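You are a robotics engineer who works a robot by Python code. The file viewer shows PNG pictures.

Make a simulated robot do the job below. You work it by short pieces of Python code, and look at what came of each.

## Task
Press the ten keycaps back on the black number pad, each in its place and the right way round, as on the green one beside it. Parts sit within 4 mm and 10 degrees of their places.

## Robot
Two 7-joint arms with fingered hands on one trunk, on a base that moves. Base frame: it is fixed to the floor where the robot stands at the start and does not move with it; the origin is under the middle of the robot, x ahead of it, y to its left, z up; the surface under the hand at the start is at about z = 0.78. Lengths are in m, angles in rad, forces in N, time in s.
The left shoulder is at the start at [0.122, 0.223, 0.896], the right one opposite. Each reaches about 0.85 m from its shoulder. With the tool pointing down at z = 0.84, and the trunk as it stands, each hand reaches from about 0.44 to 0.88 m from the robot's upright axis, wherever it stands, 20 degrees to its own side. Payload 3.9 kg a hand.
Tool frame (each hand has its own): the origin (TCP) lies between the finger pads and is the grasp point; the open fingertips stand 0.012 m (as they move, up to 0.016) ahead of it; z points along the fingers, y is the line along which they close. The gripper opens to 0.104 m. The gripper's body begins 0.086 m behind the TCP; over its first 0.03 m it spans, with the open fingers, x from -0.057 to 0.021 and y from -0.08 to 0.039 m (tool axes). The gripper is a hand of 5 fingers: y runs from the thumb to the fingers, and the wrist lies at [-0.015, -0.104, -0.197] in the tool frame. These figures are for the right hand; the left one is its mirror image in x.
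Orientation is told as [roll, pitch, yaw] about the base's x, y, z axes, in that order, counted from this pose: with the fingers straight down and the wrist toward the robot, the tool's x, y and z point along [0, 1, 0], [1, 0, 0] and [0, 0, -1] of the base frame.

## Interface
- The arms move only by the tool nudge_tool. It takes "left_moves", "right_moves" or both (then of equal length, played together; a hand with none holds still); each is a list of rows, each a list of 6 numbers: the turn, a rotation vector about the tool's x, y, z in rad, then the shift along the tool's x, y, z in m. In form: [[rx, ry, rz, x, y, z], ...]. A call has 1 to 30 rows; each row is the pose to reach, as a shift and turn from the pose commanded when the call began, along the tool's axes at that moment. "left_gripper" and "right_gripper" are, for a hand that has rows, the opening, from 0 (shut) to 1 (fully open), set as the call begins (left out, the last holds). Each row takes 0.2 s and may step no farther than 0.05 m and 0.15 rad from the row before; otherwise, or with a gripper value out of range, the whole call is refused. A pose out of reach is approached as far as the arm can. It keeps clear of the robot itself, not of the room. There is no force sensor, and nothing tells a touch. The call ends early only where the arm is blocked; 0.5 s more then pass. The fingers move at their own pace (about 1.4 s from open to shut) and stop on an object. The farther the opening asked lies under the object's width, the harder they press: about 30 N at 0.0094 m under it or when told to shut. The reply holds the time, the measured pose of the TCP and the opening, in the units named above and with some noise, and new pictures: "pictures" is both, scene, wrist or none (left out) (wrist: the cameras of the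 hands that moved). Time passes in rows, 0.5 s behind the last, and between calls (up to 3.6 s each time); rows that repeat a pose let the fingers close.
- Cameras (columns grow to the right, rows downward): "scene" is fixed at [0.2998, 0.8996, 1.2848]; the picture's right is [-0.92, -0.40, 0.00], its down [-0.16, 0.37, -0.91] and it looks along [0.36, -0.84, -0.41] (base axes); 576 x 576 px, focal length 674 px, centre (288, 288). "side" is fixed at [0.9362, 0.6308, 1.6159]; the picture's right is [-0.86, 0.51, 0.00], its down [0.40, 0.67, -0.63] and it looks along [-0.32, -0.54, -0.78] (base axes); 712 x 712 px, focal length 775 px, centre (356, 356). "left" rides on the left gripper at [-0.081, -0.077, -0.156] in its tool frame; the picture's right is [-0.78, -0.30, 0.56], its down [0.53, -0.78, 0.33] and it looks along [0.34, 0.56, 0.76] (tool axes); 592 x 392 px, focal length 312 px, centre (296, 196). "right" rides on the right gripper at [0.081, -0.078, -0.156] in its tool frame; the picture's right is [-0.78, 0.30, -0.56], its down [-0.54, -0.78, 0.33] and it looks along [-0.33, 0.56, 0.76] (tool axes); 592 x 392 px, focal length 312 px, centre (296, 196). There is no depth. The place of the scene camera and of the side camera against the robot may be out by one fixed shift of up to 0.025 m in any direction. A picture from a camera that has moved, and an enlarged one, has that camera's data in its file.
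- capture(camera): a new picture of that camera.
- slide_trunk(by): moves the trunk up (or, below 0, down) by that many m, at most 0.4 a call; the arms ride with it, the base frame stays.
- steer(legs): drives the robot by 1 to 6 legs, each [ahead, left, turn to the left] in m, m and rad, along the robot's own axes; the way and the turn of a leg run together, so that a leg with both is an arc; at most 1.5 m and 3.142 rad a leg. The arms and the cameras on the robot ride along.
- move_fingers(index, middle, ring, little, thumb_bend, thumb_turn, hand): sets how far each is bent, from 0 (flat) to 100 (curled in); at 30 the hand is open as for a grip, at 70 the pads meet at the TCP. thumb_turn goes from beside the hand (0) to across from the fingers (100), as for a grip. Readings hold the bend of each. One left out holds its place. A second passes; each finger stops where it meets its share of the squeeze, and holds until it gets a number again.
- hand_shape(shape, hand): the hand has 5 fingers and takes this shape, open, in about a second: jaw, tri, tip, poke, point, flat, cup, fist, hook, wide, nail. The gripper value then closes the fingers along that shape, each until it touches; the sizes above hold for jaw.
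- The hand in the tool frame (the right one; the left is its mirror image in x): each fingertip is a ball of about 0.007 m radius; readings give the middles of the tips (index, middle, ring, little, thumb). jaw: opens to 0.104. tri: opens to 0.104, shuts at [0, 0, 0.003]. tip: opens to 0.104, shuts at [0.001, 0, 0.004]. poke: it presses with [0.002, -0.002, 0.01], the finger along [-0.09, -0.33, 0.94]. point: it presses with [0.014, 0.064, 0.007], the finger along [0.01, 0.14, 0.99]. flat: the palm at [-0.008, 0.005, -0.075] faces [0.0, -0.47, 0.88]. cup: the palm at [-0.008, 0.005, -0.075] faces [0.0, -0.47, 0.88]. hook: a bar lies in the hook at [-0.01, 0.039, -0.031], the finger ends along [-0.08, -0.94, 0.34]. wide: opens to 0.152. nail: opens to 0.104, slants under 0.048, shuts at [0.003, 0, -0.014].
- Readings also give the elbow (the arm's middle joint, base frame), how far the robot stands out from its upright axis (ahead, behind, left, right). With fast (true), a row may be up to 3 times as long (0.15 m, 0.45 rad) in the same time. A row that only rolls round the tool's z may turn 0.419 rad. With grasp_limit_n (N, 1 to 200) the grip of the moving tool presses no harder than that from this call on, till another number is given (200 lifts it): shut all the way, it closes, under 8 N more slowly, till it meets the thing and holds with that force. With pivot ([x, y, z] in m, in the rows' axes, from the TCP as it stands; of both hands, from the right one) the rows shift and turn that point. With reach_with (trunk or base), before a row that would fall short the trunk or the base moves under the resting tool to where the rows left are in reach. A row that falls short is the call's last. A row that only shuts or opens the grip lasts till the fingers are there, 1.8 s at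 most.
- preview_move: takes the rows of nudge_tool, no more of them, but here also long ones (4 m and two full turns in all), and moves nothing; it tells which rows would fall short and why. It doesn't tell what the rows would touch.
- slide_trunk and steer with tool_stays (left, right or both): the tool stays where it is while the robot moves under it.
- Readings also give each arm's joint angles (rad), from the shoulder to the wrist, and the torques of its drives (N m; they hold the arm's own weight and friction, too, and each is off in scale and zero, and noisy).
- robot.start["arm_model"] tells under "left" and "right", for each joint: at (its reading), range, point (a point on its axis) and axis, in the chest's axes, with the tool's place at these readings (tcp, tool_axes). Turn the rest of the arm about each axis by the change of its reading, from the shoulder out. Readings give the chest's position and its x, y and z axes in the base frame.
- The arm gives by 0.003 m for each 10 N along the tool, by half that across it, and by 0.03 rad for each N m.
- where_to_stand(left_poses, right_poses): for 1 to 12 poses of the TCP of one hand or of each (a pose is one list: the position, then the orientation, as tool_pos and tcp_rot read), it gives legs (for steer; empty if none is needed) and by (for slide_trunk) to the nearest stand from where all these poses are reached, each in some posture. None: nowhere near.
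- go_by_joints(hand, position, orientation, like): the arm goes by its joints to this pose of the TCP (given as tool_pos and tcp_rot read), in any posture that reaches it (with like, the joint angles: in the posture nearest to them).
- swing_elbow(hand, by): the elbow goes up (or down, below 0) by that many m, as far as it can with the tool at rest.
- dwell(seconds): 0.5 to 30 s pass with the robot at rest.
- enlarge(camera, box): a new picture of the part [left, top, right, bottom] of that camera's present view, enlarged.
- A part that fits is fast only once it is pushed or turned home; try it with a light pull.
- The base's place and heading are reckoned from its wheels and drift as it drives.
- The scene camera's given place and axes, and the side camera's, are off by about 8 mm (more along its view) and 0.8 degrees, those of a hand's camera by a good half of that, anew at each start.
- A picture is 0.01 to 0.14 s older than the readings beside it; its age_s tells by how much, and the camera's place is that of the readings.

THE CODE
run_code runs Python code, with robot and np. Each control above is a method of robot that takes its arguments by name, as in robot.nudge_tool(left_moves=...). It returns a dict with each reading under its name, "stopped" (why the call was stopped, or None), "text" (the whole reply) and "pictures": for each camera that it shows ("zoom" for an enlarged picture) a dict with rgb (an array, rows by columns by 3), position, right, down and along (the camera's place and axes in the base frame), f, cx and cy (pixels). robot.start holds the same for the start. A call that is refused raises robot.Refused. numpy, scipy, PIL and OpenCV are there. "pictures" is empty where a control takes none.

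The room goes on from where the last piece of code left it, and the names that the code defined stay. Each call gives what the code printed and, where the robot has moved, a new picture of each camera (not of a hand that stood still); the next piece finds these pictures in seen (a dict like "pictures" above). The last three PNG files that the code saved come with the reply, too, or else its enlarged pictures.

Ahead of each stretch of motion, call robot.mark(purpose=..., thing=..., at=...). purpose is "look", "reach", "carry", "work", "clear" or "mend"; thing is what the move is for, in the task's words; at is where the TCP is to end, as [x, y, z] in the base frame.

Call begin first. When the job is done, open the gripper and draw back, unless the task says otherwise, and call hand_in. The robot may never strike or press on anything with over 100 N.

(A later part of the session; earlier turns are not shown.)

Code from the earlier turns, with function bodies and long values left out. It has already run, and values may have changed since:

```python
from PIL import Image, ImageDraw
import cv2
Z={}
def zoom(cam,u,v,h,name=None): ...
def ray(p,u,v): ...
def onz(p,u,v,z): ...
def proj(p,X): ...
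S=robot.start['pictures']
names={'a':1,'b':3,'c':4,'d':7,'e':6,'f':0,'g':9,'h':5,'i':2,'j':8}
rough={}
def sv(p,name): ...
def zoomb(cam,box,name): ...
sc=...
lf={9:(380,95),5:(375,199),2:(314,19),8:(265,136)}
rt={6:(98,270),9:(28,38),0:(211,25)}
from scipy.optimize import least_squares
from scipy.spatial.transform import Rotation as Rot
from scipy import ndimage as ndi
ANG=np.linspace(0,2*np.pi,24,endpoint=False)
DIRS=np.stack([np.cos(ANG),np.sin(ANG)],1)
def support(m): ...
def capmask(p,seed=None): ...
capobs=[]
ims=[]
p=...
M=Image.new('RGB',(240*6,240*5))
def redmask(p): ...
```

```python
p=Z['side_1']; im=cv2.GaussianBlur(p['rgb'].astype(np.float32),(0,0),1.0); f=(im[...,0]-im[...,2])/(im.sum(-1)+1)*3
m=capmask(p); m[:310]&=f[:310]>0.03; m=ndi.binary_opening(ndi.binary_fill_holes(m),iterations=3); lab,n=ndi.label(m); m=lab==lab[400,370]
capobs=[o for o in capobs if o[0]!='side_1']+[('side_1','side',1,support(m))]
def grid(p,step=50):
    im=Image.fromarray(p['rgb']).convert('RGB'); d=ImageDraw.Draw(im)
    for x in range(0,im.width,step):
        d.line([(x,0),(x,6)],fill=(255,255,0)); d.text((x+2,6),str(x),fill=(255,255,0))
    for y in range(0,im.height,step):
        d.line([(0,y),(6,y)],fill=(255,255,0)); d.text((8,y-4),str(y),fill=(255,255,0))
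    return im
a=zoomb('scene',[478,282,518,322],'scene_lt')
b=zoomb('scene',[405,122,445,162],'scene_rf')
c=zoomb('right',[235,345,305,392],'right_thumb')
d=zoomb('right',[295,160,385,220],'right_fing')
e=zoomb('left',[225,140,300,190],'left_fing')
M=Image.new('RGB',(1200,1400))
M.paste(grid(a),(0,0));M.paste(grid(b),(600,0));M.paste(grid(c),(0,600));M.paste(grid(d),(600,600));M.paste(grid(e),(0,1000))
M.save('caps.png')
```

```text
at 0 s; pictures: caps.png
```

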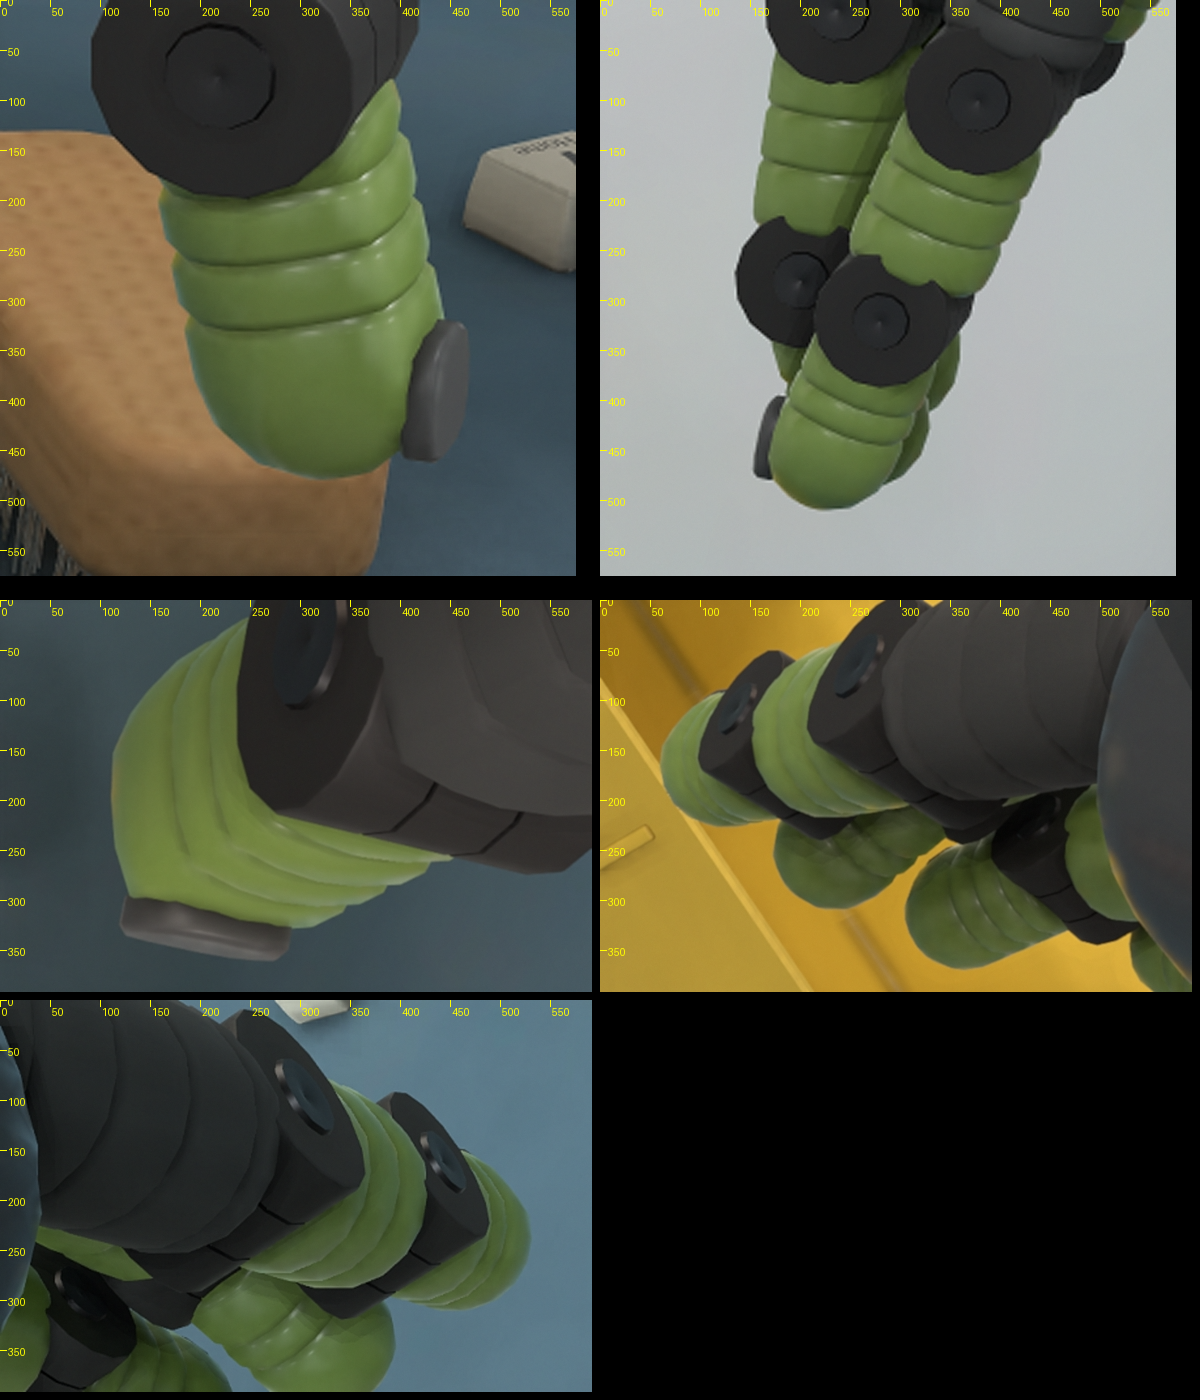

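```python
R0=np.array([[0,1,0],[1,0,0],[0,0,-1]],float).T
def toolR(rpy): return Rot.from_euler('xyz',rpy).as_matrix()@R0
def toolpose(r,h): return np.array(r[h+'_tool_pos']),toolR(r[h+'_tcp_rot'])
def tips(r,h):
    t,R=toolpose(r,h); return t+np.array(r[h+'_fingertips'])@R.T
def corr(p,c):
    # c: rotvec (camera axes) and shift (camera axes)
    A=np.stack([p['right'],p['down'],p['along']],1)
    U,_,Vt=np.linalg.svd(A); A=U@Vt
    B=A@Rot.from_rotvec(c[:3]).as_matrix()
    q=dict(p); q['right'],q['down'],q['along']=B.T; q['position']=np.array(p['position'])+A@c[3:6]
    return q
def rz(a): return np.array([[np.cos(a),-np.sin(a),0],[np.sin(a),np.cos(a),0],[0,0,1]])
def rsq(w,r,z,n=4):
    P=[]
    for k in range(4):
        c=rz(k*np.pi/2)@np.array([w/2-r,w/2-r,0])
        for a in np.linspace(0,np.pi/2,n):
            P.append(c+np.array([r*np.cos(a+k*np.pi/2),r*np.sin(a+k*np.pi/2),z]))
    return np.array(P)
def capmodel(s):
    wb,wt,h,rb,rt_,zb,ins=s
    return np.vstack([rsq(wb-2*ins,rb,0),rsq(wb,rb,zb),rsq(wt,rt_,h)])
def box(a,b,z0,z1): return np.array([[sx*a/2,sy*b/2,z] for sx in(-1,1) for sy in(-1,1) for z in(z0,z1)])
def stemmodel(s):
    a,b,h1,c,t,h2=s
    return np.vstack([box(a,b,0,h1),box(c,t,h1,h2),box(t,c,h1,h2)])
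RC={7:(0,0),8:(0,1),9:(0,2),4:(1,0),5:(1,1),6:(1,2),1:(2,0),2:(2,1),3:(2,2),0:(3,0),'/':(0,3),'*':(1,3),'-':(2,3),'+':(3,3),'.':(3,1),'=':(3,2)}
def slot(n,pad,pitch):
    r,c=RC[n]; return np.array([pad[0],pad[1],0])+rz(pad[2])@np.array([(1.5-r)*pitch,(1.5-c)*pitch,0])
stemid={'side_black':[3,6,9,2,5,8,0,1,4,7],'scene_black':[9,8,6,7,5,None,4,None,1,0],'left_black':[9,8,7,6,5,4,3,2,1,0],'right_black':[7,4,8,1,5,0,9,2,6,3]}
stemobs=[]
for key,ids in stemid.items():
    m=redmask(Z[key]); lab,n=ndi.label(m)
    L=[i for i in range(1,n+1) if (lab==i).sum()>100]
    for i,k in zip(L,ids):
        if k is not None and not(key=='left_black' and k in(2,3)) and not(key=='right_black' and k==0): stemobs.append((key,key.split('_')[0],k,support(lab==i)))
st=robot.start
tipobs=[('scene_lt','left',4,(315,357)),('scene_rf','right',0,(232,446)),('side_rf','right',0,(177,515)),('side_rf','right',4,(600,353)),('scene_lf','left',2,(192,438)),
('right_fing','right',0,(128,160)),('right_fing','right',1,(238,246)),('right_fing','right',2,(366,308)),('right_thumb','right',4,(232,205)),('left_fing','left',0,(458,238)),('left_fing','left',1,(325,340)),('left_thumb','left',4,(330,235)),('side_lf','left',2,(288,535))]
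CAMS=['scene','side','left','right']
yaw0={6:-30,8:-30,3:-30,9:-60,0:0,5:-160,2:125,7:150,4:-55,1:-75}
def unpack(x):
    d={}; i=0
    d['cam']={c:x[6*k:6*k+6] for k,c in enumerate(CAMS)}; i=24
    d['zt']=x[i]; i+=1
    d['cs']=x[i:i+7]; i+=7
    d['ss']=x[i:i+6]; i+=6
    d['pad']=x[i:i+3]; d['pitch']=x[i+3]; d['zs']=x[i+4]; i+=5
    d['caps']={n:x[i+3*n:i+3*n+3] for n in range(10)}; i+=30
    d['shift']=x[i:i+3]
    return d
x0=np.r_[np.zeros(24),0.78,[.018,.0145,.011,.001,.0005,.001,.0005],[.005,.006,.003,.004,.0012,.006],[.51,.05,-0.43,.019,0.795],np.concatenate([[rough[n][0],rough[n][1],np.radians(yaw0[n])] for n in range(10)]),np.zeros(3)]
def res(x,detail=False):
    d=unpack(x); out=[]; D={}
    cm=capmodel(d['cs']); sm=stemmodel(d['ss'])
    cache={}
    def P(key):
        if key not in cache: cache[key]=corr(Z[key],d['cam'][key.split('_')[0]])
        return cache[key]
    for key,cam,n,s in capobs:
        p=P(key); c=d['caps'][n]; X=cm@rz(c[2]).T+[c[0],c[1],d['zt']]
        sc_=((X[0]-p['position'])@p['along'])/p['f']
        e=((proj(p,X)@DIRS.T).max(0)-s)*sc_/0.0003; out.append(e); D[key]=np.sqrt((e**2).mean())*0.3
    for key,cam,n,s in stemobs:
        p=P(key); X=sm@rz(d['pad'][2]).T+slot(n,d['pad'],d['pitch'])+[0,0,d['zs']]
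        sc_=((X[0]-p['position'])@p['along'])/p['f']
        e=((proj(p,X)@DIRS.T).max(0)-s)*sc_/0.0005; out.append(e); D[key+str(n)]=np.sqrt((e**2).mean())*0.5
    for key,h,i,uv in tipobs:
        p=P(key); X=tips(st,h)[i]; sc_=((X-p['position'])@p['along'])/p['f']
        e=(proj(p,X)-uv)*sc_/0.0008; out.append(e); D[key+str(i)]=e*0.8
    for c in CAMS:
        cc=d['cam'][c]
        if c in('scene','side'):
            A=np.stack([S[c]['right'],S[c]['down'],S[c]['along']],1)
            out+= [cc[:3]/0.01,(cc[3:]-A.T@d['shift'])/np.array([.006,.006,.012])]
        else: out+=[cc[:3]/0.006,cc[3:]/0.0035]
    out.append(d['shift']/0.015)
    out.append((d['cs']-x0[25:32])/0.002); out.append((d['ss']-x0[32:38])/0.002)
    if detail: return D
    return np.concatenate(out)
sol=least_squares(res,x0,x_scale=0.001,loss='soft_l1',max_nfev=60)
B=unpack(sol.x); np.set_printoptions(precision=4,suppress=True,linewidth=150)
for k,v in B.items(): print(k,v)
print({k:np.round(v,2).tolist() for k,v in res(sol.x,True).items()})
cov=np.linalg.inv(sol.jac.T@sol.jac); print(unpack(np.sqrt(np.diag(cov))))
```

```text
cam {'scene': array([ 0.0111,  0.0013, -0.0034, -0.0053, -0.0026,  0.0056]), 'side': array([ 0.0001, -0.0005,  0.0008, -0.0037, -0.0068,  0.0136]), 'left': array([-0.0036,  0.0001, -0.0065, -0.0005,  0.0036, -0.0009]), 'right': array([ 0.0007,  0.0064,  0.0018, -0.0023, -0.0047,  0.001 ])}
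zt 0.7784355633409431
cs [0.0182 0.0158 0.01   0.0016 0.0007 0.0007 0.0002]
ss [0.0048 0.0058 0.0057 0.004  0.0012 0.006 ]
pad [ 0.5155  0.0435 -0.4265]
pitch 0.019104228078658855
zs 0.7908929881726531
caps {0: array([0.9464, 0.0434, 0.0769]), 1: array([ 0.597 , -0.5313, -1.1399]), 2: array([0.9658, 0.2059, 2.2361]), 3: array([ 0.585 , -0.4606, -0.3914]), 4: array([ 0.3964, -0.4179, -0.9113]), 5: array([ 0.5328,  0.2757, -2.8561]), 6: array([ 0.467 , -0.0466, -0.581 ]), 7: array([ 0.3692, -0.3122,  2.4501]), 8: array([ 0.776 ,  0.4057, -0.4851]), 9: array([ 0.6862,  0.191 , -0.9933])}
shift [ 0.0026 -0.0058  0.0004]
{'side_4': 0.07, 'side_7': 0.08, 'side_6': 0.09, 'side_0': 0.05, 'side_9': 0.09, 'side_5': 0.09, 'side_2': 0.08, 'side_8': 0.07, 'scene_1': 0.21, 'scene_3': 0.11, 'scene_7': 0.13, 'scene_6': 0.1, 'scene_0': 0.1, 'scene_9': 0.09, 'scene_5': 0.08, 'scene_2': 0.1, 'scene_8': 0.07, 'left_9': 0.09, 'left_5': 0.06, 'left_2': 0.08, 'left_8': 0.09, 'right_6': 0.15, 'right_9': 0.08, 'right_0': 0.09, 'side_1': 0.1, 'side_black3': 0.26, 'side_black6': 0.29, 'side_black9': 0.3, 'side_black2': 0.27, 'side_black5': 0.28, 'side_black8': 0.3, 'side_black0': 0.25, 'side_black1': 0.27, 'side_black4': 0.29, 'side_black7': 0.29, 'scene_black9': 0.51, 'scene_black8': 0.52, 'scene_black6': 0.51, 'scene_black7': 0.54, 'scene_black5': 0.46, 'scene_black4': 0.4, 'scene_black1': 0.47, 'scene_black0': 0.48, 'left_black9': 0.44, 'left_black8': 0.42, 'left_black7': 0.43, 'left_black6': 0.39, 'left_black5': 0.38, 'left_black4': 0.37, 'left_black1': 0.38, 'left_black0': 0.37, 'right_black7': 0.28, 'right_black4': 0.25, 'right_black8': 0.24, 'right_black1': 0.22, 'right_black5': 0.23, 'right_black9': 0.23, 'right_black2': 0.19, 'right_black6': 0.2, 'right_black3': 0.22, 'scene_lt4': [-0.19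, -0.31], 'scene_rf0': [0.09, -1.25], 'side_rf0': [-0.62, -0.92], 'side_rf4': [-0.5, 0.15], 'scene_lf2': [-0.38, 0.37], 'right_fing0': [-0.57, 0.77], 'right_fing1': [-0.19, 0.33], 'right_fing2': [-0.2, 0.8], 'right_thumb4': [-0.11, -1.85], 'left_fing0': [-0.29, 0.91], 'left_fing1': [-0.7, 0.09], 'left_thumb4': [0.58, -0.1], 'side_lf2': [0.26, -0.06]}
{'cam': {'scene': array([0.0003, 0.0012, 0.0006, 0.0012, 0.0005, 0.0013]), 'side': array([0.0007, 0.0012, 0.001 , 0.0014, 0.0008, 0.0015]), 'left': array([0.001 , 0.0008, 0.001 , 0.0005, 0.0004, 0.0004]), 'right': array([0.0013, 0.0012, 0.0012, 0.0005, 0.0006, 0.0007])}, 'zt': np.float64(0.0006730504536308623), 'cs': array([0.0001, 0.0002, 0.0001, 0.0002, 0.0003, 0.0002, 0.0001]), 'ss': array([0.0001, 0.0001, 0.0002, 0.002 , 0.002 , 0.002 ]), 'pad': array([0.0004, 0.0004, 0.0018]), 'pitch': np.float64(3.7234622958446644e-05), 'zs': np.float64(0.0006484103701573737), 'caps': {0: array([0.0009, 0.0008, 0.0096]), 1: array([0.0009, 0.0011, 0.0147]), 2: array([0.001 , 0.0008, 0.0094]), 3: array([0.0008, 0.0011, 0.027 ]), 4: array([0.0008, 0.0009, 0.0181]), 5: array([0.0004, 0.0005, 0.0091]), 6: array([0.0004, 0.0005, 0.01  ]), 7: array([0.0007, 0.0008, 0.0144]), 8: array([0.0008, 0.0007, 0.0095]), 9: array([0.0006, 0.0005, 0.0075])}, 'shift': array([0.0053, 0.0065, 0.0057])}
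at 0 s; pictures: none, as the robot has not moved
```

```python
x1=sol.x.copy(); x1[32:38]=[.0048,.0058,.003,.004,.0012,.0068]; x0[32:38]=x1[32:38]
sol=least_squares(res,x1,x_scale=0.001,loss='soft_l1',max_nfev=60)
B=unpack(sol.x)
for k,v in B.items(): print(k,v)
print({k:np.round(v,2).tolist() for k,v in res(sol.x,True).items() if 'black' in k})
def C(key): return corr(Z[key],B['cam'][key.split('_')[0]])
def tri(obs):
    A=np.zeros((3,3)); b=np.zeros(3)
    for p,(u,v) in obs:
        o,d=ray(p,u,v); d=d/np.linalg.norm(d); M=np.eye(3)-np.outer(d,d); A+=M; b+=M@o
    X=np.linalg.solve(A,b); return X,[np.round(proj(p,X)-uv,1).tolist() for p,uv in obs]
def topad(X): return rz(-B['pad'][2])@(X-np.r_[B['pad'][:2],B['zt']])*1000
for nm,ob in {'+':[('side_black',(494,146)),('scene_black',(449,242)),('right_black',(164,330))],
 '.':[('side_black',(531,307)),('scene_black',(352,292)),('right_black',(63,206)),('left_black',(431,276))],
 '*':[('side_black',(275,163)),('scene_black',(328,187)),('right_black',(329,250))],
 'frameTL':[('side_black',(125,548)),('scene_black',(24,267)),('left_black',(162,91))],
 'frameBL':[('side_black',(666,504)),('scene_black',(308,414))],
 'house7':[('side_black',(179,504)),('scene_black',(90,281)),('left_black',(224,112)),('right_black',(276,36))],
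 'house0':[('side_black',(589,471)),('scene_black',(302,389)),('left_black',(288,368))]}.items():
    X,e=tri([(C(k),uv) for k,uv in ob]); print(nm,X,topad(X),e)
def drawpts(im,p,X,col,hull=True,s=1):
    uv=proj(p,X)*s; d=ImageDraw.Draw(im)
    if hull:
        h=cv2.convexHull(uv.astype(np.float32))[:,0]; d.line([tuple(q) for q in h]+[tuple(h[0])],fill=col)
    else:
        for q in uv: d.ellipse([q[0]-1.5,q[1]-1.5,q[0]+1.5,q[1]+1.5],fill=col)
for key,f in(('side_black','a1'),('scene_black','a2')):
    im=Image.fromarray(Z[key]['rgb']); im=im.resize((im.width*2,im.height*2),Image.LANCZOS)
    for n in range(10): drawpts(im,C(key),stemmodel(B['ss'])@rz(B['pad'][2]).T+slot(n,B['pad'],B['pitch'])+[0,0,B['zs']],(0,255,0),s=2)
    im.save(f+'.png')
```

```text
cam {'scene': array([ 0.011 ,  0.0004, -0.0043, -0.005 , -0.0031,  0.0046]), 'side': array([ 0.0009, -0.0015, -0.0003, -0.0028, -0.0055,  0.0129]), 'left': array([-0.0045, -0.0018, -0.0072, -0.0003,  0.0034, -0.0012]), 'right': array([ 0.0045,  0.004 ,  0.003 , -0.0019, -0.0033,  0.0021])}
zt 0.7790256495801674
cs [ 0.0179  0.0156  0.01    0.0017  0.0006  0.0036 -0.0001]
ss [0.0051 0.0065 0.0029 0.0037 0.0006 0.0076]
pad [ 0.5158  0.0439 -0.4254]
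pitch 0.019109116731835254
zs 0.7915841617777634
caps {0: array([0.9468, 0.0446, 0.0769]), 1: array([ 0.5982, -0.5311, -1.138 ]), 2: array([0.966 , 0.2072, 2.2402]), 3: array([ 0.586 , -0.4605, -0.3899]), 4: array([ 0.3973, -0.4179, -0.9129]), 5: array([ 0.5329,  0.2762, -2.8551]), 6: array([ 0.4674, -0.0463, -0.5796]), 7: array([ 0.37  , -0.3123,  2.4496]), 8: array([ 0.776 ,  0.4067, -0.4828]), 9: array([ 0.6864,  0.1917, -0.9907])}
shift [ 0.0024 -0.0046  0.0009]
{'side_black3': 0.09, 'side_black6': 0.1, 'side_black9': 0.1, 'side_black2': 0.09, 'side_black5': 0.07, 'side_black8': 0.09, 'side_black0': 0.08, 'side_black1': 0.07, 'side_black4': 0.08, 'side_black7': 0.09, 'scene_black9': 0.12, 'scene_black8': 0.12, 'scene_black6': 0.13, 'scene_black7': 0.12, 'scene_black5': 0.09, 'scene_black4': 0.15, 'scene_black1': 0.06, 'scene_black0': 0.15, 'left_black9': 0.12, 'left_black8': 0.1, 'left_black7': 0.11, 'left_black6': 0.12, 'left_black5': 0.11, 'left_black4': 0.15, 'left_black1': 0.12, 'left_black0': 0.14, 'right_black7': 0.13, 'right_black4': 0.14, 'right_black8': 0.08, 'right_black1': 0.13, 'right_black5': 0.12, 'right_black9': 0.13, 'right_black2': 0.12, 'right_black6': 0.12, 'right_black3': 0.12}
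+ [0.4781 0.0296 0.8056] [-28.4576 -28.5864  26.5462] [[0.6, 0.0], [-0.4, -0.1], [0.3, 0.3]]
. [0.4938 0.0645 0.8056] [-28.575    9.6426  26.5924] [[-0.5, 0.3], [0.3, 0.3], [-0.6, -0.4], [0.8, -0.4]]
* [0.5137 0.0134 0.8055] [ 10.6924 -28.6464  26.5043] [[1.0, 0.4], [0.3, -0.0], [1.0, -0.4]]
frameTL [0.5778 0.0673 0.7948] [46.7892 46.8723 15.7951] [[-0.2, 0.6], [1.2, 0.4], [-0.6, -0.9]]
frameBL [0.4927 0.1059 0.7944] [-46.667   46.9373  15.3713] [[-0.2, 0.9], [0.5, -0.5]]
house7 [0.5631 0.0614 0.7919] [35.853  35.4773 12.8468] [[0.4, -1.2], [-3.4, -2.4], [1.5, 4.2], [0.7, 0.0]]
house0 [0.4982 0.0911 0.7915] [-35.5272  35.6439  12.4323] [[0.1, -0.3], [0.3, 0.4], [-0.3, -0.5]]
at 0 s; pictures: a1.png, a2.png
```

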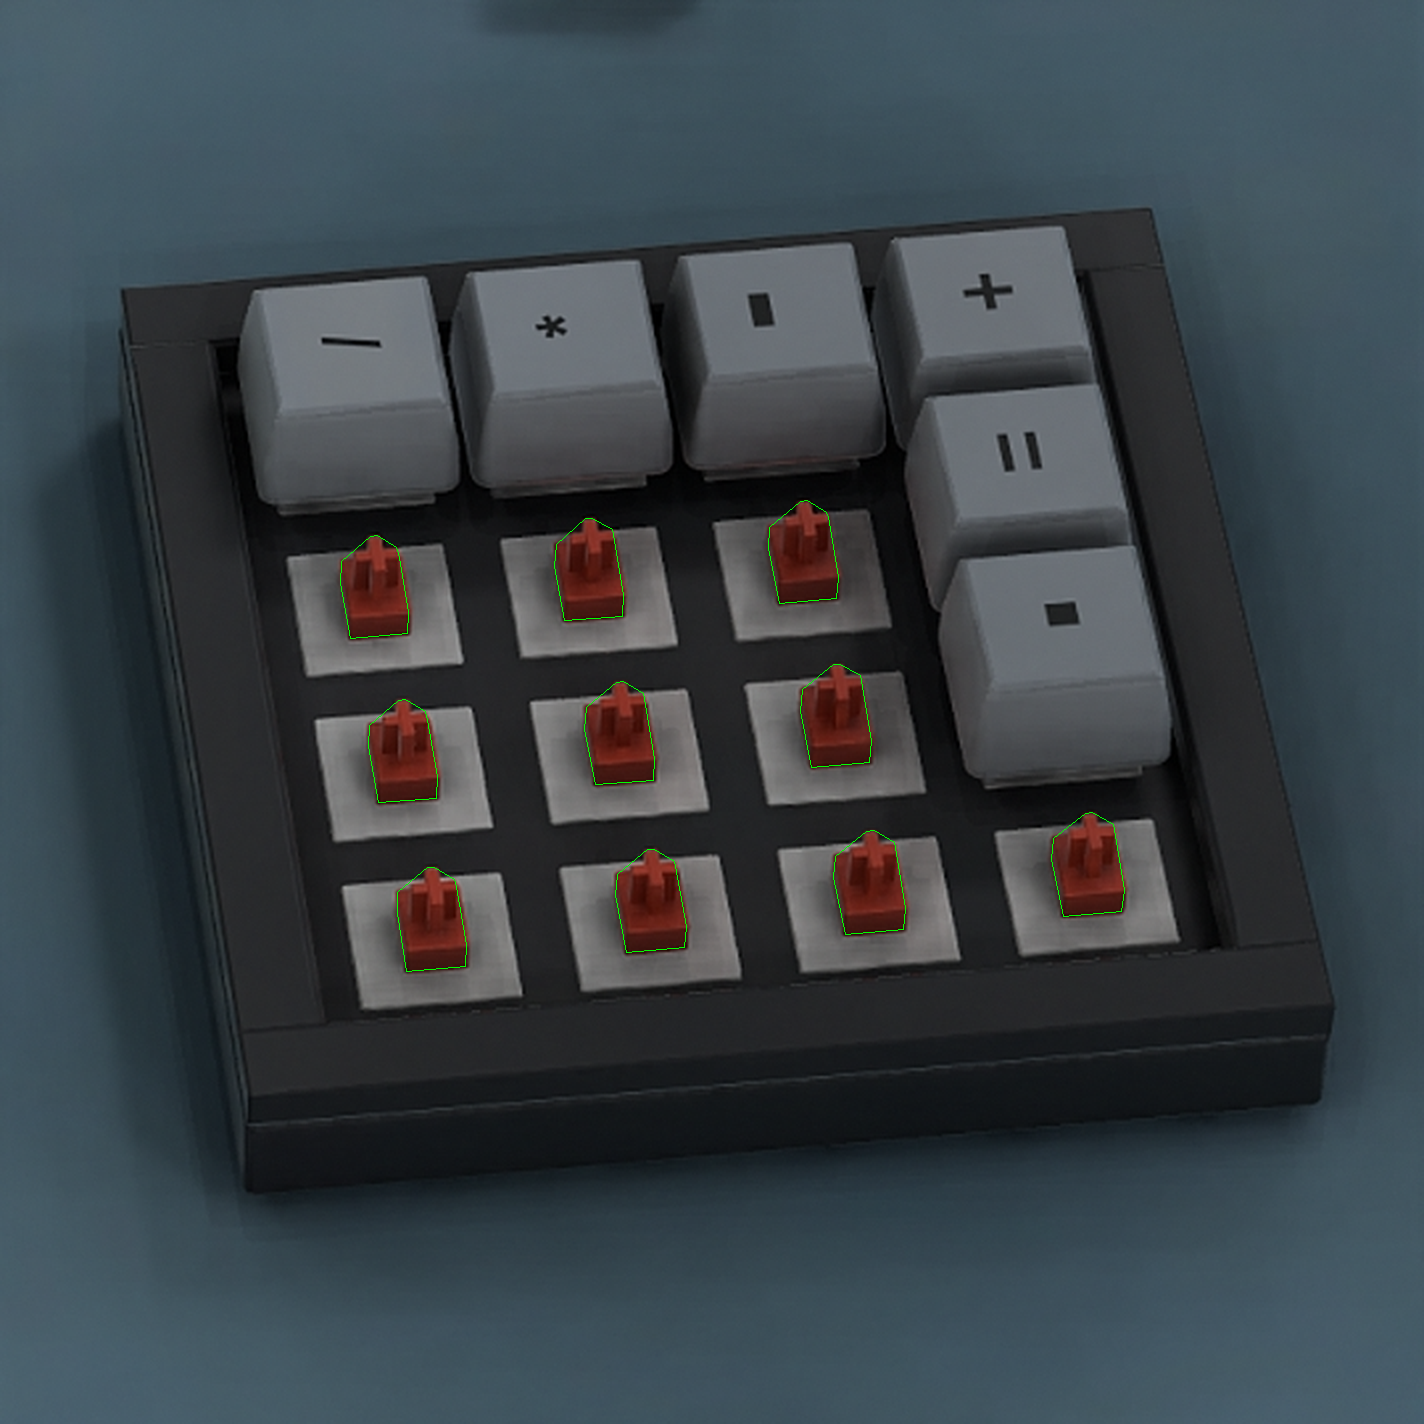

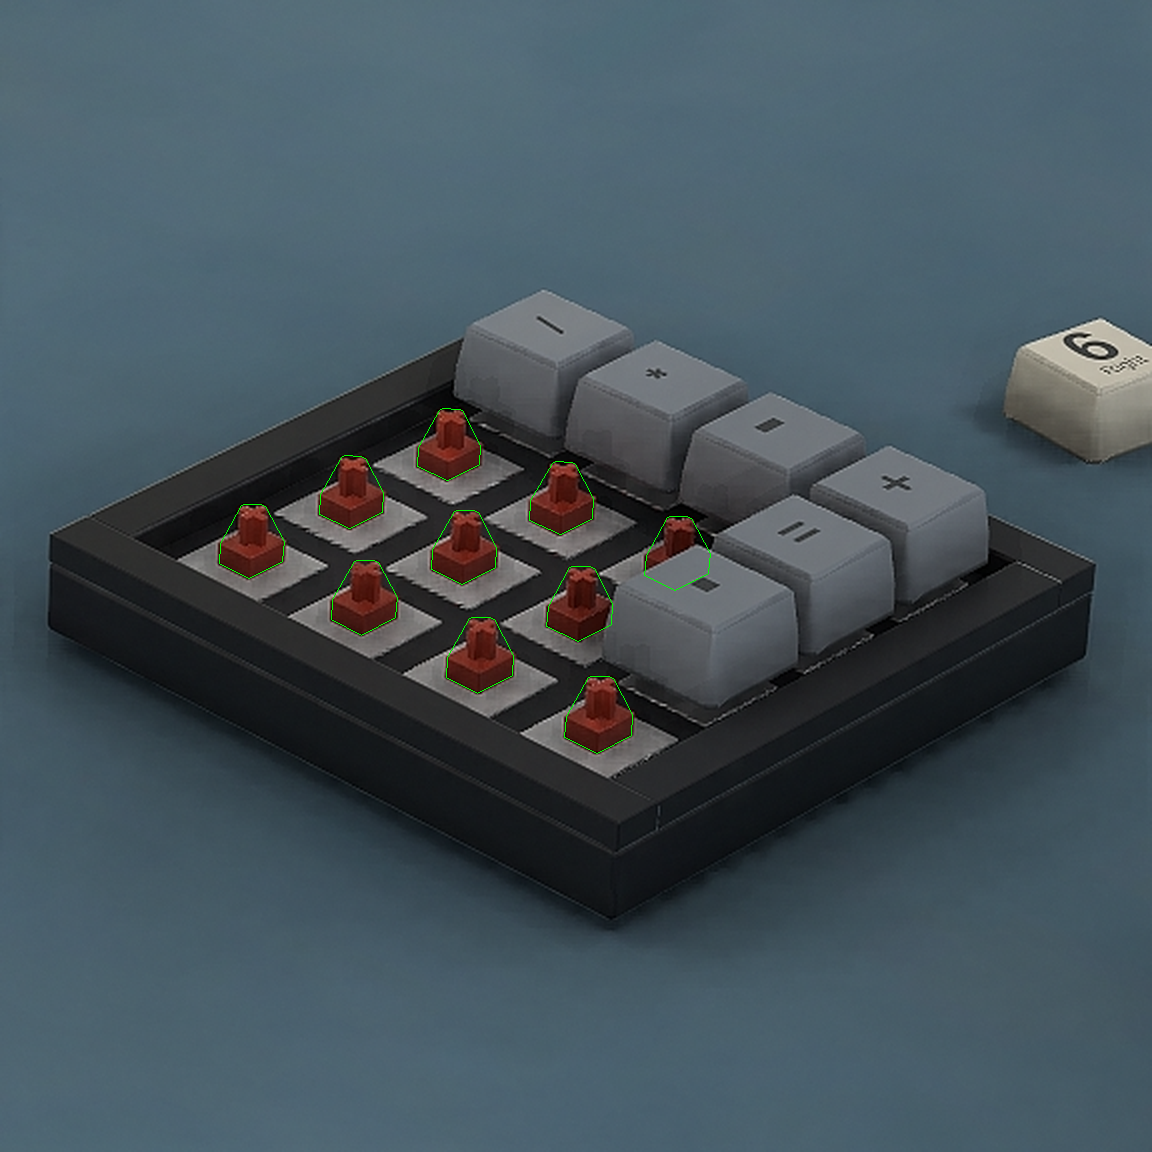

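```python
_res=res
def res2(x):
    d=unpack(x); return np.r_[_res(x),(d['pitch']-0.01905)/0.00002,(d['cs'][5]-0.0007)/0.0002]
x1=sol.x.copy(); x1[25:32]=[0.0182,0.0158,0.01,0.0016,0.0007,0.0007,0.0002]
sol=least_squares(res2,x1,x_scale=0.001,loss='soft_l1',max_nfev=60); B=unpack(sol.x)
for k,v in B.items(): print(k,v)
SC={c:corr(S[c],B['cam'][c]) for c in CAMS}
zt=B['zt']
for n,uv in {'edge1':(441,116),'edge2':(531,410),'edge3':(624,710),'back1':(92,137),'back2':(2,660),'brushA':(352,195),'brushB':(407,212),'binfl':(236,293),'binfr':(137,298)}.items(): print(n,onz(SC['side'],*uv,zt))
for nm,ob in {'bin top near-front':[('side',(227,234)),('scene',(327,238)),('right',(277,148))],'bin top near-back':[('side',(115,237)),('scene',(273,218)),('right',(331,117))],'bin top far-back':[('side',(139,132)),('scene',(361,197))]}.items():
    print(nm,tri([(SC[c],uv) for c,uv in ob]))
print('far-front top', onz(SC['side'],231,130,0.885))
py=B['pad'][2]
def pose(n,yaw,dz=0.012): return [*B['caps'][n][:2],zt+dz,0,0,yaw]
def ppose(n,yaw): return [*slot(n,B['pad'],B['pitch'])[:2],zt+0.035,0,0,yaw]
def wrap(a): return (a+np.pi)%(2*np.pi)-np.pi
for n in range(10):
    for h in ('left','right'):
        if (h=='left' and n in(1,3,4,7)) or (h=='right' and n in (8,)): continue
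        for k in range(4):
            yp=wrap(py+k*np.pi/2); yg=wrap(B['caps'][n][2]+k*np.pi/2)
            try:
                r=robot.where_to_stand(**{h+'_poses':[pose(n,yg),ppose(n,yp)]})
                print(n,h,int(np.degrees(yg)),int(np.degrees(yp)),r.get('legs'),r.get('by'))
            except Exception as e: print(n,h,k,e)
print(r['text'])
```

```text
cam {'scene': array([ 0.011 ,  0.0002, -0.0044, -0.0046, -0.0033,  0.0058]), 'side': array([ 0.001 , -0.0018, -0.0003, -0.0022, -0.0059,  0.0142]), 'left': array([-0.0046, -0.0017, -0.0073, -0.0002,  0.0032, -0.0011]), 'right': array([ 0.0045,  0.0037,  0.0029, -0.0019, -0.0034,  0.0022])}
zt 0.7794917674192584
cs [0.0182 0.0157 0.0099 0.0017 0.0007 0.0008 0.0001]
ss [0.0051 0.0064 0.0029 0.0037 0.0006 0.0076]
pad [ 0.5157  0.044  -0.4252]
pitch 0.01906761503931532
zs 0.792073997603564
caps {0: array([0.946 , 0.0447, 0.0773]), 1: array([ 0.598 , -0.5303, -1.1377]), 2: array([0.9651, 0.2071, 2.2384]), 3: array([ 0.5859, -0.4597, -0.3908]), 4: array([ 0.3974, -0.4173, -0.9102]), 5: array([ 0.5327,  0.2759, -2.8554]), 6: array([ 0.4674, -0.0461, -0.5789]), 7: array([ 0.3702, -0.3117,  2.4517]), 8: array([ 0.7754,  0.4062, -0.4835]), 9: array([ 0.686 ,  0.1916, -0.9917])}
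shift [ 0.0019 -0.0051  0.0008]
edge1 [ 0.1723 -0.3671  0.7795]
edge2 [0.4425 0.2342 0.7795]
edge3 [0.5926 0.5711 0.7795]
back1 [ 0.7438 -0.6302  0.7795]
back2 [1.1183 0.2047 0.7795]
brushA [ 0.4253 -0.257   0.7795]
brushB [ 0.3702 -0.1752  0.7795]
binfl [ 0.6846 -0.1515  0.7795]
binfr [ 0.8136 -0.216   0.7795]
bin top near-front (array([ 0.6847, -0.1452,  0.9029]), [[-0.3, -1.6], [-0.3, 0.9], [-0.4, -0.3]])
bin top near-back (array([ 0.8163, -0.2097,  0.9039]), [[1.1, 0.7], [0.1, 0.7], [1.6, -0.7]])
bin top far-back (array([ 0.708 , -0.4119,  0.9077]), [[-0.1, 0.6], [0.3, -0.3]])
far-front top [ 0.5738 -0.3781  0.885 ]
0 left 4 -24 [[0.3, 0.075, 0.0], [0.0, 0.0, -0.524]] 0.3
0 left 94 65 [[0.3, 0.225, 0.0], [0.0, 0.0, -1.047]] 0.1
0 left -175 155 [[0.3, 0.225, 0.0], [0.0, 0.0, -1.047]] 0.1
0 left -85 -114 [[0.375, 0.3, 0.0], [0.0, 0.0, -0.524]] 0.1
0 right 4 -24 [[0.225, 0.075, 0.0], [0.0, 0.0, 0.262]] 0.1
0 right 94 65 [[0.3, 0.3, 0.0], [0.0, 0.0, 1.047]] 0.1
0 right -175 155 [[0.225, 0.225, 0.0], [0.0, 0.0, 1.047]] 0.0
0 right -85 -114 [[0.375, 0.225, 0.0], [0.0, 0.0, 0.524]] 0.3
1 right -65 -24 [] 0.0
1 right 24 65 [[0.0, -0.075, 0.0]] 0.0
1 right 114 155 [[0.225, 0.0, 0.0]] 0.1
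1 right -155 -114 [[0.225, 0.0, 0.0]] 0.1
2 left 128 -24 [[0.3, 0.3, 0.0], [0.0, 0.0, -1.047]] 0.1
2 left -141 65 [[0.3, 0.225, 0.0], [0.0, 0.0, -1.047]] 0.1
2 left -51 155 [[0.3, 0.15, 0.0], [0.0, 0.0, -0.262]] 0.1
2 left 38 -114 [[0.15, 0.075, 0.0], [0.0, 0.0, -0.524]] 0.0
2 right 128 -24 [[0.3, 0.375, 0.0], [0.0, 0.0, 1.047]] 0.0
2 right -141 65 [[0.3, 0.375, 0.0], [0.0, 0.0, 1.047]] 0.0
2 right -51 155 [[0.3, 0.45, 0.0]] 0.0
2 right 38 -114 [[0.15, 0.15, 0.0], [0.0, 0.0, 0.524]] 0.0
3 right -22 -24 [] 0.0
3 right 67 65 [[0.075, 0.0, 0.0]] 0.0
3 right 157 155 [[0.225, 0.0, 0.0]] 0.1
3 right -112 -114 [[0.075, 0.0, 0.0]] 0.0
4 right -52 -24 [] 0.0
4 right 37 65 [] 0.0
4 right 127 155 [[0.075, 0.075, 0.0]] 0.0
4 right -142 -114 [[0.075, 0.075, 0.0]] 0.0
5 left -163 -24 [[0.075, 0.0, 0.0]] 0.0
5 left -73 65 [] 0.0
5 left 16 155 [[0.075, 0.0, 0.0]] 0.0
5 left 106 -114 [] 0.0
5 right -163 -24 [[0.075, 0.3, 0.0]] 0.0
5 right -73 65 [[0.075, 0.225, 0.0]] 0.0
5 right 16 155 [[0.075, 0.075, 0.0]] 0.0
5 right 106 -114 [[0.075, 0.075, 0.0]] 0.0
6 left -33 -24 [] 0.0
6 left 56 65 [] 0.0
6 left 146 155 [[0.075, 0.0, 0.0]] 0.0
6 left -123 -114 [] 0.0
6 right -33 -24 [] 0.0
6 right 56 65 [] 0.0
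6 right 146 155 [[0.075, 0.0, 0.0]] 0.0
6 right -123 -114 [[0.0, 0.0, 0.262]] 0.0
7 right 140 -24 [] 0.0
7 right -129 65 [] 0.0
7 right -39 155 [[0.075, 0.225, 0.0]] 0.0
7 right 50 -114 [[0.075, 0.075, 0.0]] 0.0
8 left -27 -24 [[0.075, 0.15, 0.0]] 0.0
8 left 62 65 [[0.075, 0.0, 0.0], [0.0, 0.0, -0.262]] 0.0
8 left 152 155 [[0.225, 0.225, 0.0], [0.0, 0.0, -0.262]] 0.0
8 left -117 -114 [[0.225, 0.3, 0.0]] 0.0
9 left -56 -24 [[0.075, 0.0, 0.0]] 0.0
9 left 33 65 [] 0.0
9 left 123 155 [[0.075, 0.0, 0.0], [0.0, 0.0, -0.262]] 0.0
9 left -146 -114 [[0.15, 0.075, 0.0], [0.0, 0.0, -0.262]] 0.0
9 right -56 -24 [[0.15, 0.15, 0.0]] 0.0
9 right 33 65 [[0.075, 0.075, 0.0]] 0.0
9 right 123 155 [[0.15, 0.225, 0.0]] 0.0
9 right -146 -114 [[0.225, 0.3, 0.0]] 0.0
legs: [[0.225, 0.3, 0.0]]
by: 0.0
at 0 s; pictures: scene, side
```

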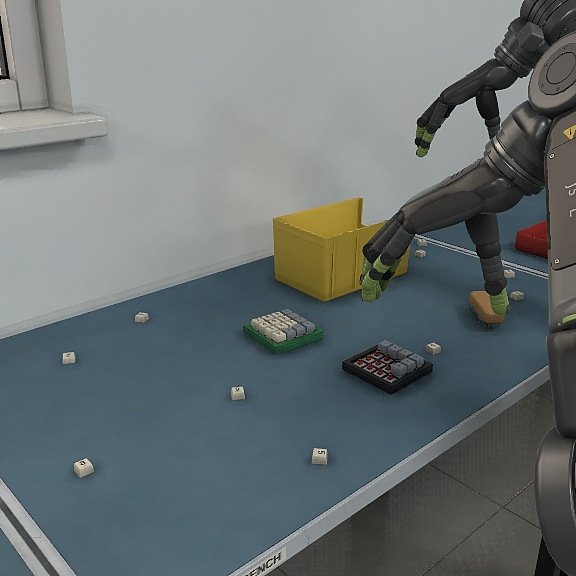

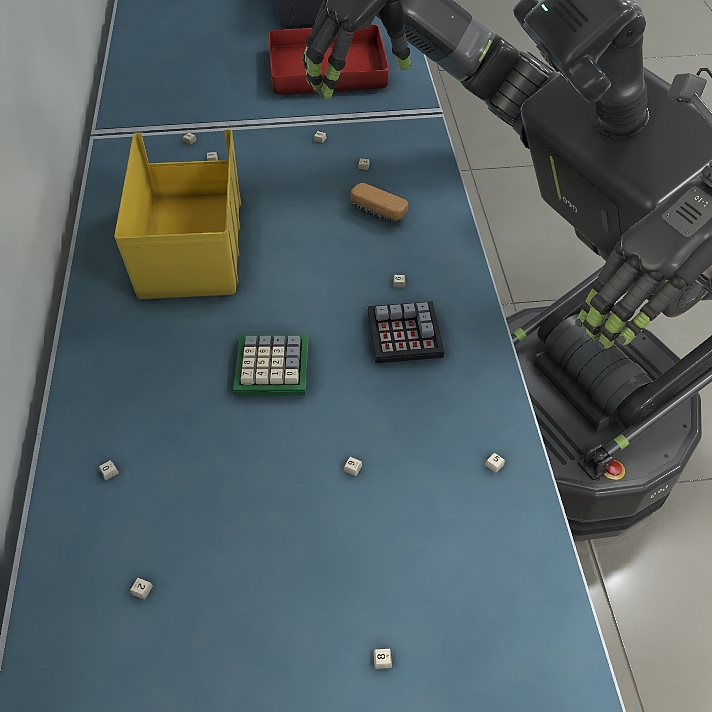

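```python
CMD={h:toolpose(st,h) for h in('left','right')}
for h in CMD: CMD[h]=(CMD[h][0],R0.copy())
LAST=dict(st); LOG=[]
def Ryaw(yaw,tilt_y=0,tilt_x=0): return rz(yaw)@R0@Rot.from_rotvec([0,tilt_y,0]).as_matrix()@Rot.from_rotvec([tilt_x,0,0]).as_matrix()
def rows_for(h,poses):
    t0,Rr=CMD[h]
    return [[*Rot.from_matrix(Rr.T@R).as_rotvec(),*(Rr.T@(np.asarray(t)-t0))] for t,R in poses]
def show(r,h):
    print('t',r['time_s'],'stopped',r['stopped'],'pos',r[h+'_tool_pos'],'rot',r[h+'_tcp_rot'],'gap',r[h+'_finger_gap'])
    print(' cmd',CMD[h][0],Rot.from_matrix(CMD[h][1]@R0.T).as_euler('xyz'))
    print(' bend',r[h+'_bend'],'tips',r[h+'_fingertips'][0],r[h+'_fingertips'][4])
    print(' q',r[h+'_joint angles'],'tau',r[h+'_joint torques'],'elbow',r[h+'_elbow'])
robot.mark(purpose='reach',thing='keycap 1',at=[float(B['caps'][1][0]),float(B['caps'][1][1]),0.79])
r=robot.hand_shape(shape='tip',hand='right'); LAST=r
print(r['text'])
```

```text
time_s: 0.9
left_tool_pos: [0.4112, 0.2931, 1.0228]
left_tcp_rot: [-0.001, 0.002, 0.001]
left_finger_gap: 0.1037
left_shape: jaw
left_bend: [30.0, 30.0, 30.0, 30.0, 30.0, 97.0]
left_fingertips: [[-0.0059, 0.0577, 0.0034], [0.0112, 0.0591, 0.0042], [0.0278, 0.0599, 0.0005], [0.0427, 0.0568, -0.0191], [-0.0003, -0.0589, 0.0022]]
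left_joint angles: [2.684, 1.117, -1.129, 1.969, 1.803, -2.012, 0.911]
left_joint torques: [5.96, -5.0, 3.41, -3.12, -0.71, 0.38, 0.03]
left_elbow: [0.2373, 0.51, 1.0057]
right_tool_pos: [0.4721, -0.1414, 1.071]
right_tcp_rot: [-0.003, 0.001, -0.001]
right_finger_gap: 0.1031
right_shape: tip
right_bend: [31.0, 90.0, 92.0, 92.0, 30.0, 97.0]
right_fingertips: [[0.0013, 0.0577, 0.0025], [-0.0096, -0.0045, -0.0419], [-0.0249, -0.0092, -0.05], [-0.0363, -0.0091, -0.0567], [0.0004, -0.0586, 0.0024]]
right_joint angles: [2.672, 0.597, -1.147, 1.681, -1.477, 2.012, -2.028]
right_joint torques: [10.46, -2.98, 4.23, -3.53, -0.73, -0.45, 0.05]
right_elbow: [0.3352, -0.3931, 1.0823]
trunk travel left (down, up): [-0.05, 0.341]
robot x, y, heading: [-0.0028, -0.0026, 0.004]
stands out: [0.539, 0.457, 0.585, 0.468]
chest position: [0.0866, 0.0016, 0.9116]
chest axes: [[0.9162, -0.0003, -0.4007], [0.0, 1.0, -0.0008], [0.4007, 0.0007, 0.9162]]
at 1 s; pictures: scene, side
```

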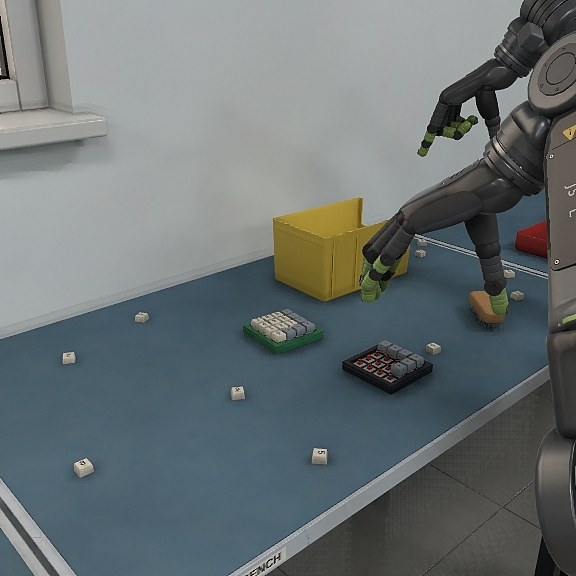

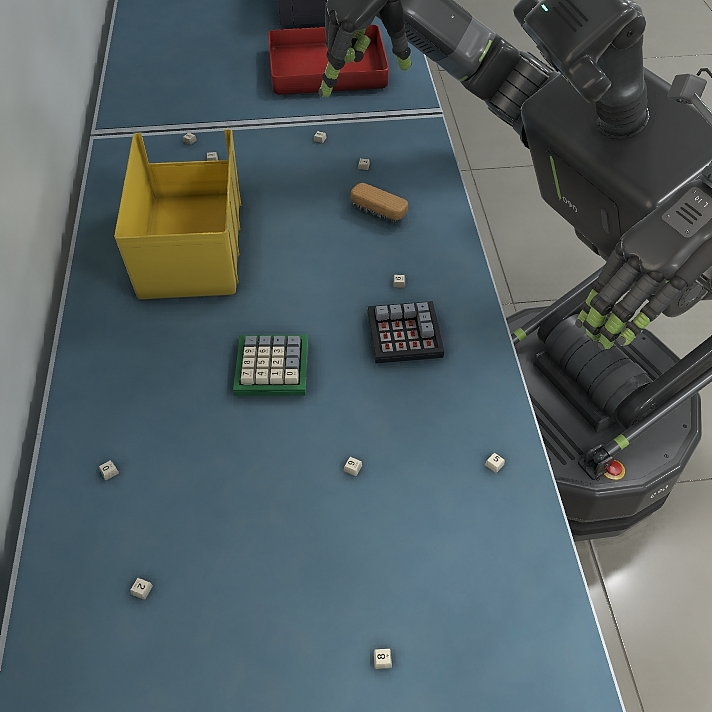

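```python
from scipy.spatial.transform import Slerp
def bez(P,s):
    P=[np.asarray(p,float) for p in P]
    while len(P)>1: P=[(1-s)*a+s*b for a,b in zip(P[:-1],P[1:])]
    return P[0]
def yawof(R): return np.arctan2(R[1,1],R[0,1])
def path(h,t1,R1,via=(),dyaw=None,step=0.04,rstep=0.13,rollstep=None,nmin=2,start=None):
    t0,Ra=CMD[h] if start is None else start
    y0,y1=yawof(Ra),yawof(R1)
    dy=wrap(y1-y0) if dyaw is None else wrap(y1-y0-dyaw)+dyaw
    sl=Slerp([0,1],Rot.from_matrix([rz(-y0)@Ra,rz(-y1)@R1]))
    P=[t0,*via,t1]
    ss=np.linspace(0,1,400); X=np.array([bez(P,s) for s in ss])
    L=np.r_[0,np.cumsum(np.linalg.norm(np.diff(X,axis=0),axis=1))]
    for n in range(nmin,200):
        tau=np.arange(0,n+1)/n
        # trapezoid speed profile
        a=0.25; u=np.where(tau<a,tau**2/(2*a),np.where(tau>1-a,(1-a)-(1-tau)**2/(2*a),tau-a/2))/(1-a)
        s=np.interp(u*L[-1],L,ss) if L[-1]>1e-6 else u
        poses=[(bez(P,si),rz(y0+dy*ui)@sl(min(max(ui,0),1)).as_matrix()) for si,ui in zip(s,u)]
        ok=all(np.linalg.norm(b[0]-a_[0])<=step and Rot.from_matrix(a_[1].T@b[1]).magnitude()<=rstep for a_,b in zip(poses[:-1],poses[1:]))
        if ok: return poses[1:]
def preview(h,poses):
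    r=robot.preview_move(**{h+'_moves':[[float(v) for v in row] for row in rows_for(h,poses)]}); return r['text']
def go(h,poses,grip=None,limit=None,quiet=False,**kw):
    global LAST
    args={h+'_moves':[[float(v) for v in row] for row in rows_for(h,poses)]}
    if grip is not None: args[h+'_gripper']=float(grip)
    if limit is not None: args['grasp_limit_n']=limit
    r=robot.nudge_tool(**args,**kw); LAST=r
    CMD[h]=(np.array(poses[-1][0],float),poses[-1][1]); LOG.append((h,CMD[h],{k:v for k,v in r.items() if k!='pictures'}))
    if not quiet: show(r,h)
    if r['stopped']: print('STOPPED',r['text'][-600:])
    return r
def mark(p,thing,at): robot.mark(purpose=p,thing=thing,at=[round(float(v),4) for v in at])
c=B['caps'][1]; T=np.array([c[0],c[1],zt+0.045])
P=path('right',T,Ryaw(c[2]),via=[[0.52,-0.42,1.07],[c[0],c[1],0.97]])
print(len(P)); print(np.array([p[0] for p in P])); print(preview('right',P))
```

```text
18
[[ 0.4727 -0.1461  1.0709]
 [ 0.475  -0.1591  1.0707]
 [ 0.479  -0.1808  1.0701]
 [ 0.4851 -0.2109  1.0684]
 [ 0.4934 -0.2484  1.0649]
 [ 0.5028 -0.2865  1.0593]
 [ 0.5131 -0.324   1.0515]
 [ 0.5242 -0.3605  1.0409]
 [ 0.536  -0.3957  1.0271]
 [ 0.5484 -0.4289  1.0094]
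 [ 0.561  -0.4593  0.9873]
 [ 0.5732 -0.4856  0.9604]
 [ 0.5839 -0.5065  0.9285]
 [ 0.592  -0.5207  0.8937]
 [ 0.5961 -0.5273  0.8639]
 [ 0.5977 -0.5297  0.8421]
 [ 0.598  -0.5302  0.8289]
 [ 0.598  -0.5303  0.8245]]
every row is in reach
right fingertips at the last pose, as now bent (base frame): [[0.622, -0.583, 0.822], [0.587, -0.53, 0.867], [0.571, -0.534, 0.875], [0.56, -0.538, 0.881], [0.572, -0.477, 0.823]]
at 1 s; pictures: scene, side
```

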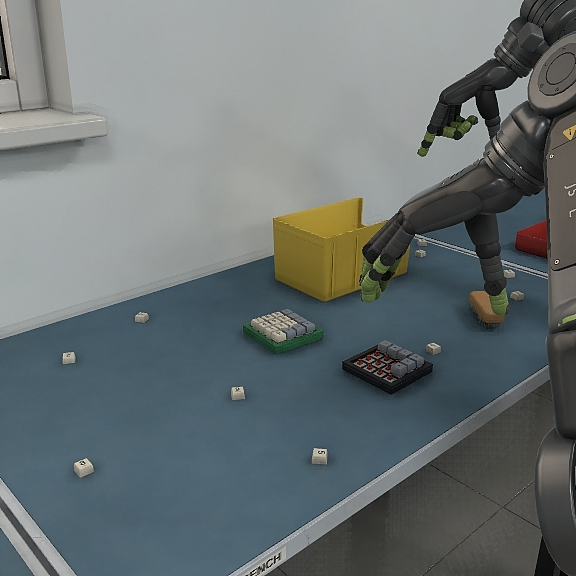

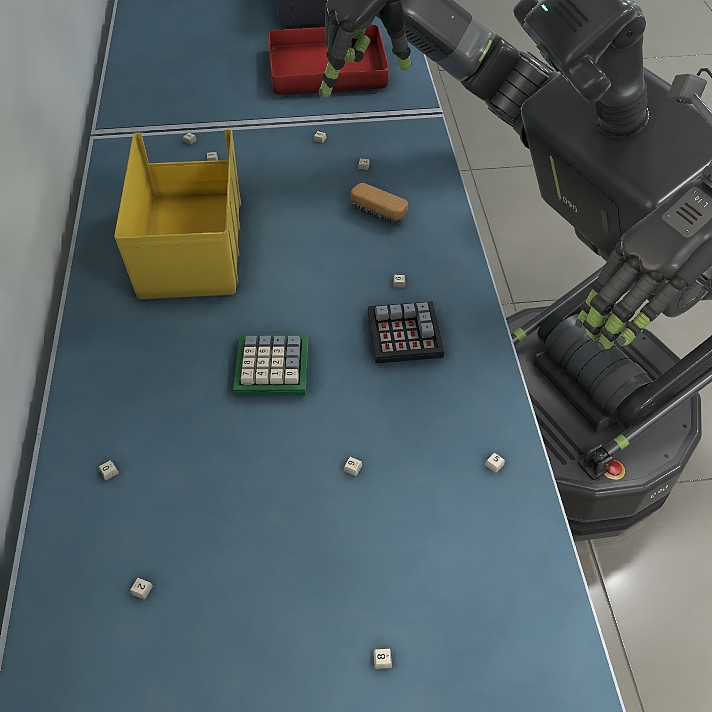

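```python
mark('reach','keycap 1',T)
r=go('right',P,grip=0.28)
print(r['chest position'])
def cam_now(cam):
    r=robot.capture(camera=cam); return corr(r['pictures'][cam],B['cam'][cam])
def zoomat(cam,X,half):
    # enlarged picture about the world point X, half-size in m
    p=SC[cam] if cam in('scene','side') else cam_now(cam)
    u,v=proj(p,X); hpx=half*p['f']/((np.asarray(X)-p['position'])@p['along'])
    H,W=p['rgb'].shape[:2]; hx=hpx*W/H
    u=np.clip(u,hx,W-hx); v=np.clip(v,hpx,H-hpx)
    r=robot.enlarge(camera=cam,box=[int(round(b)) for b in(u-hx,v-hpx,u+hx,v+hpx)])
    raw=r['pictures']['zoom']; q=corr(raw,B['cam'][cam]); q['raw']=raw; q['cam']=cam
    return q
def circ(im,p,X,rad,col,s=1):
    u,v=proj(p,X)*s; rr=s*rad*p['f']/((X-p['position'])@p['along'])
    ImageDraw.Draw(im).ellipse([u-rr,v-rr,u+rr,v+rr],outline=col)
CM=capmodel(B['cs'])
def capX(c,z): return CM@rz(c[2]).T+[c[0],c[1],z]
def views(h,X,half=0.035,cams=None,caps=(),name='v',drawtips=True):
    out={}; ims=[]
    for cam in cams or [h,'side','scene']:
        p=zoomat(cam,X,half); out[cam]=p
        im=Image.fromarray(p['rgb']); s=700/im.width; im=im.resize((700,int(im.height*s)),Image.LANCZOS)
        if drawtips:
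            for i in(0,4): circ(im,p,tips(LAST,h)[i],0.007,(255,0,255),s)
        for Xc in caps: drawpts(im,p,Xc,(255,0,0),s=s)
        ims.append(im)
    M=Image.new('RGB',(1400,700+(470 if len(ims)>2 else 0)))
    if len(ims)>2: M.paste(ims[1],(0,0)); M.paste(ims[2],(700,0)); M.paste(ims[0],(0,700))
    else:
        for i,im in enumerate(ims): M.paste(im,(700*i,0))
    M.save(name+'.png'); return out
V=views('right',[c[0],c[1],zt+0.025],0.04,caps=[capX(c,zt)])
```

```text
t 5.8 stopped None pos [0.5977, -0.5302, 0.8238] rot [-0.003, 0.003, -1.132] gap 0.027
 cmd [ 0.598  -0.5303  0.8245] [ 0.      0.     -1.1377]
 bend [58.0, 93.0, 95.0, 96.0, 59.0, 100.0] tips [0.0, 0.0208, 0.0045] [0.0002, -0.0218, 0.0024]
 q [2.332, 1.185, -1.648, 1.51, -2.1, 1.716, -1.806] tau [11.8, -5.37, 6.8, -0.76, -0.79, -0.28, 0.05] elbow [0.2558, -0.5199, 0.9446]
[0.0864, 0.0001, 0.9146]
at 6 s; pictures: scene, right, side, v.png
```

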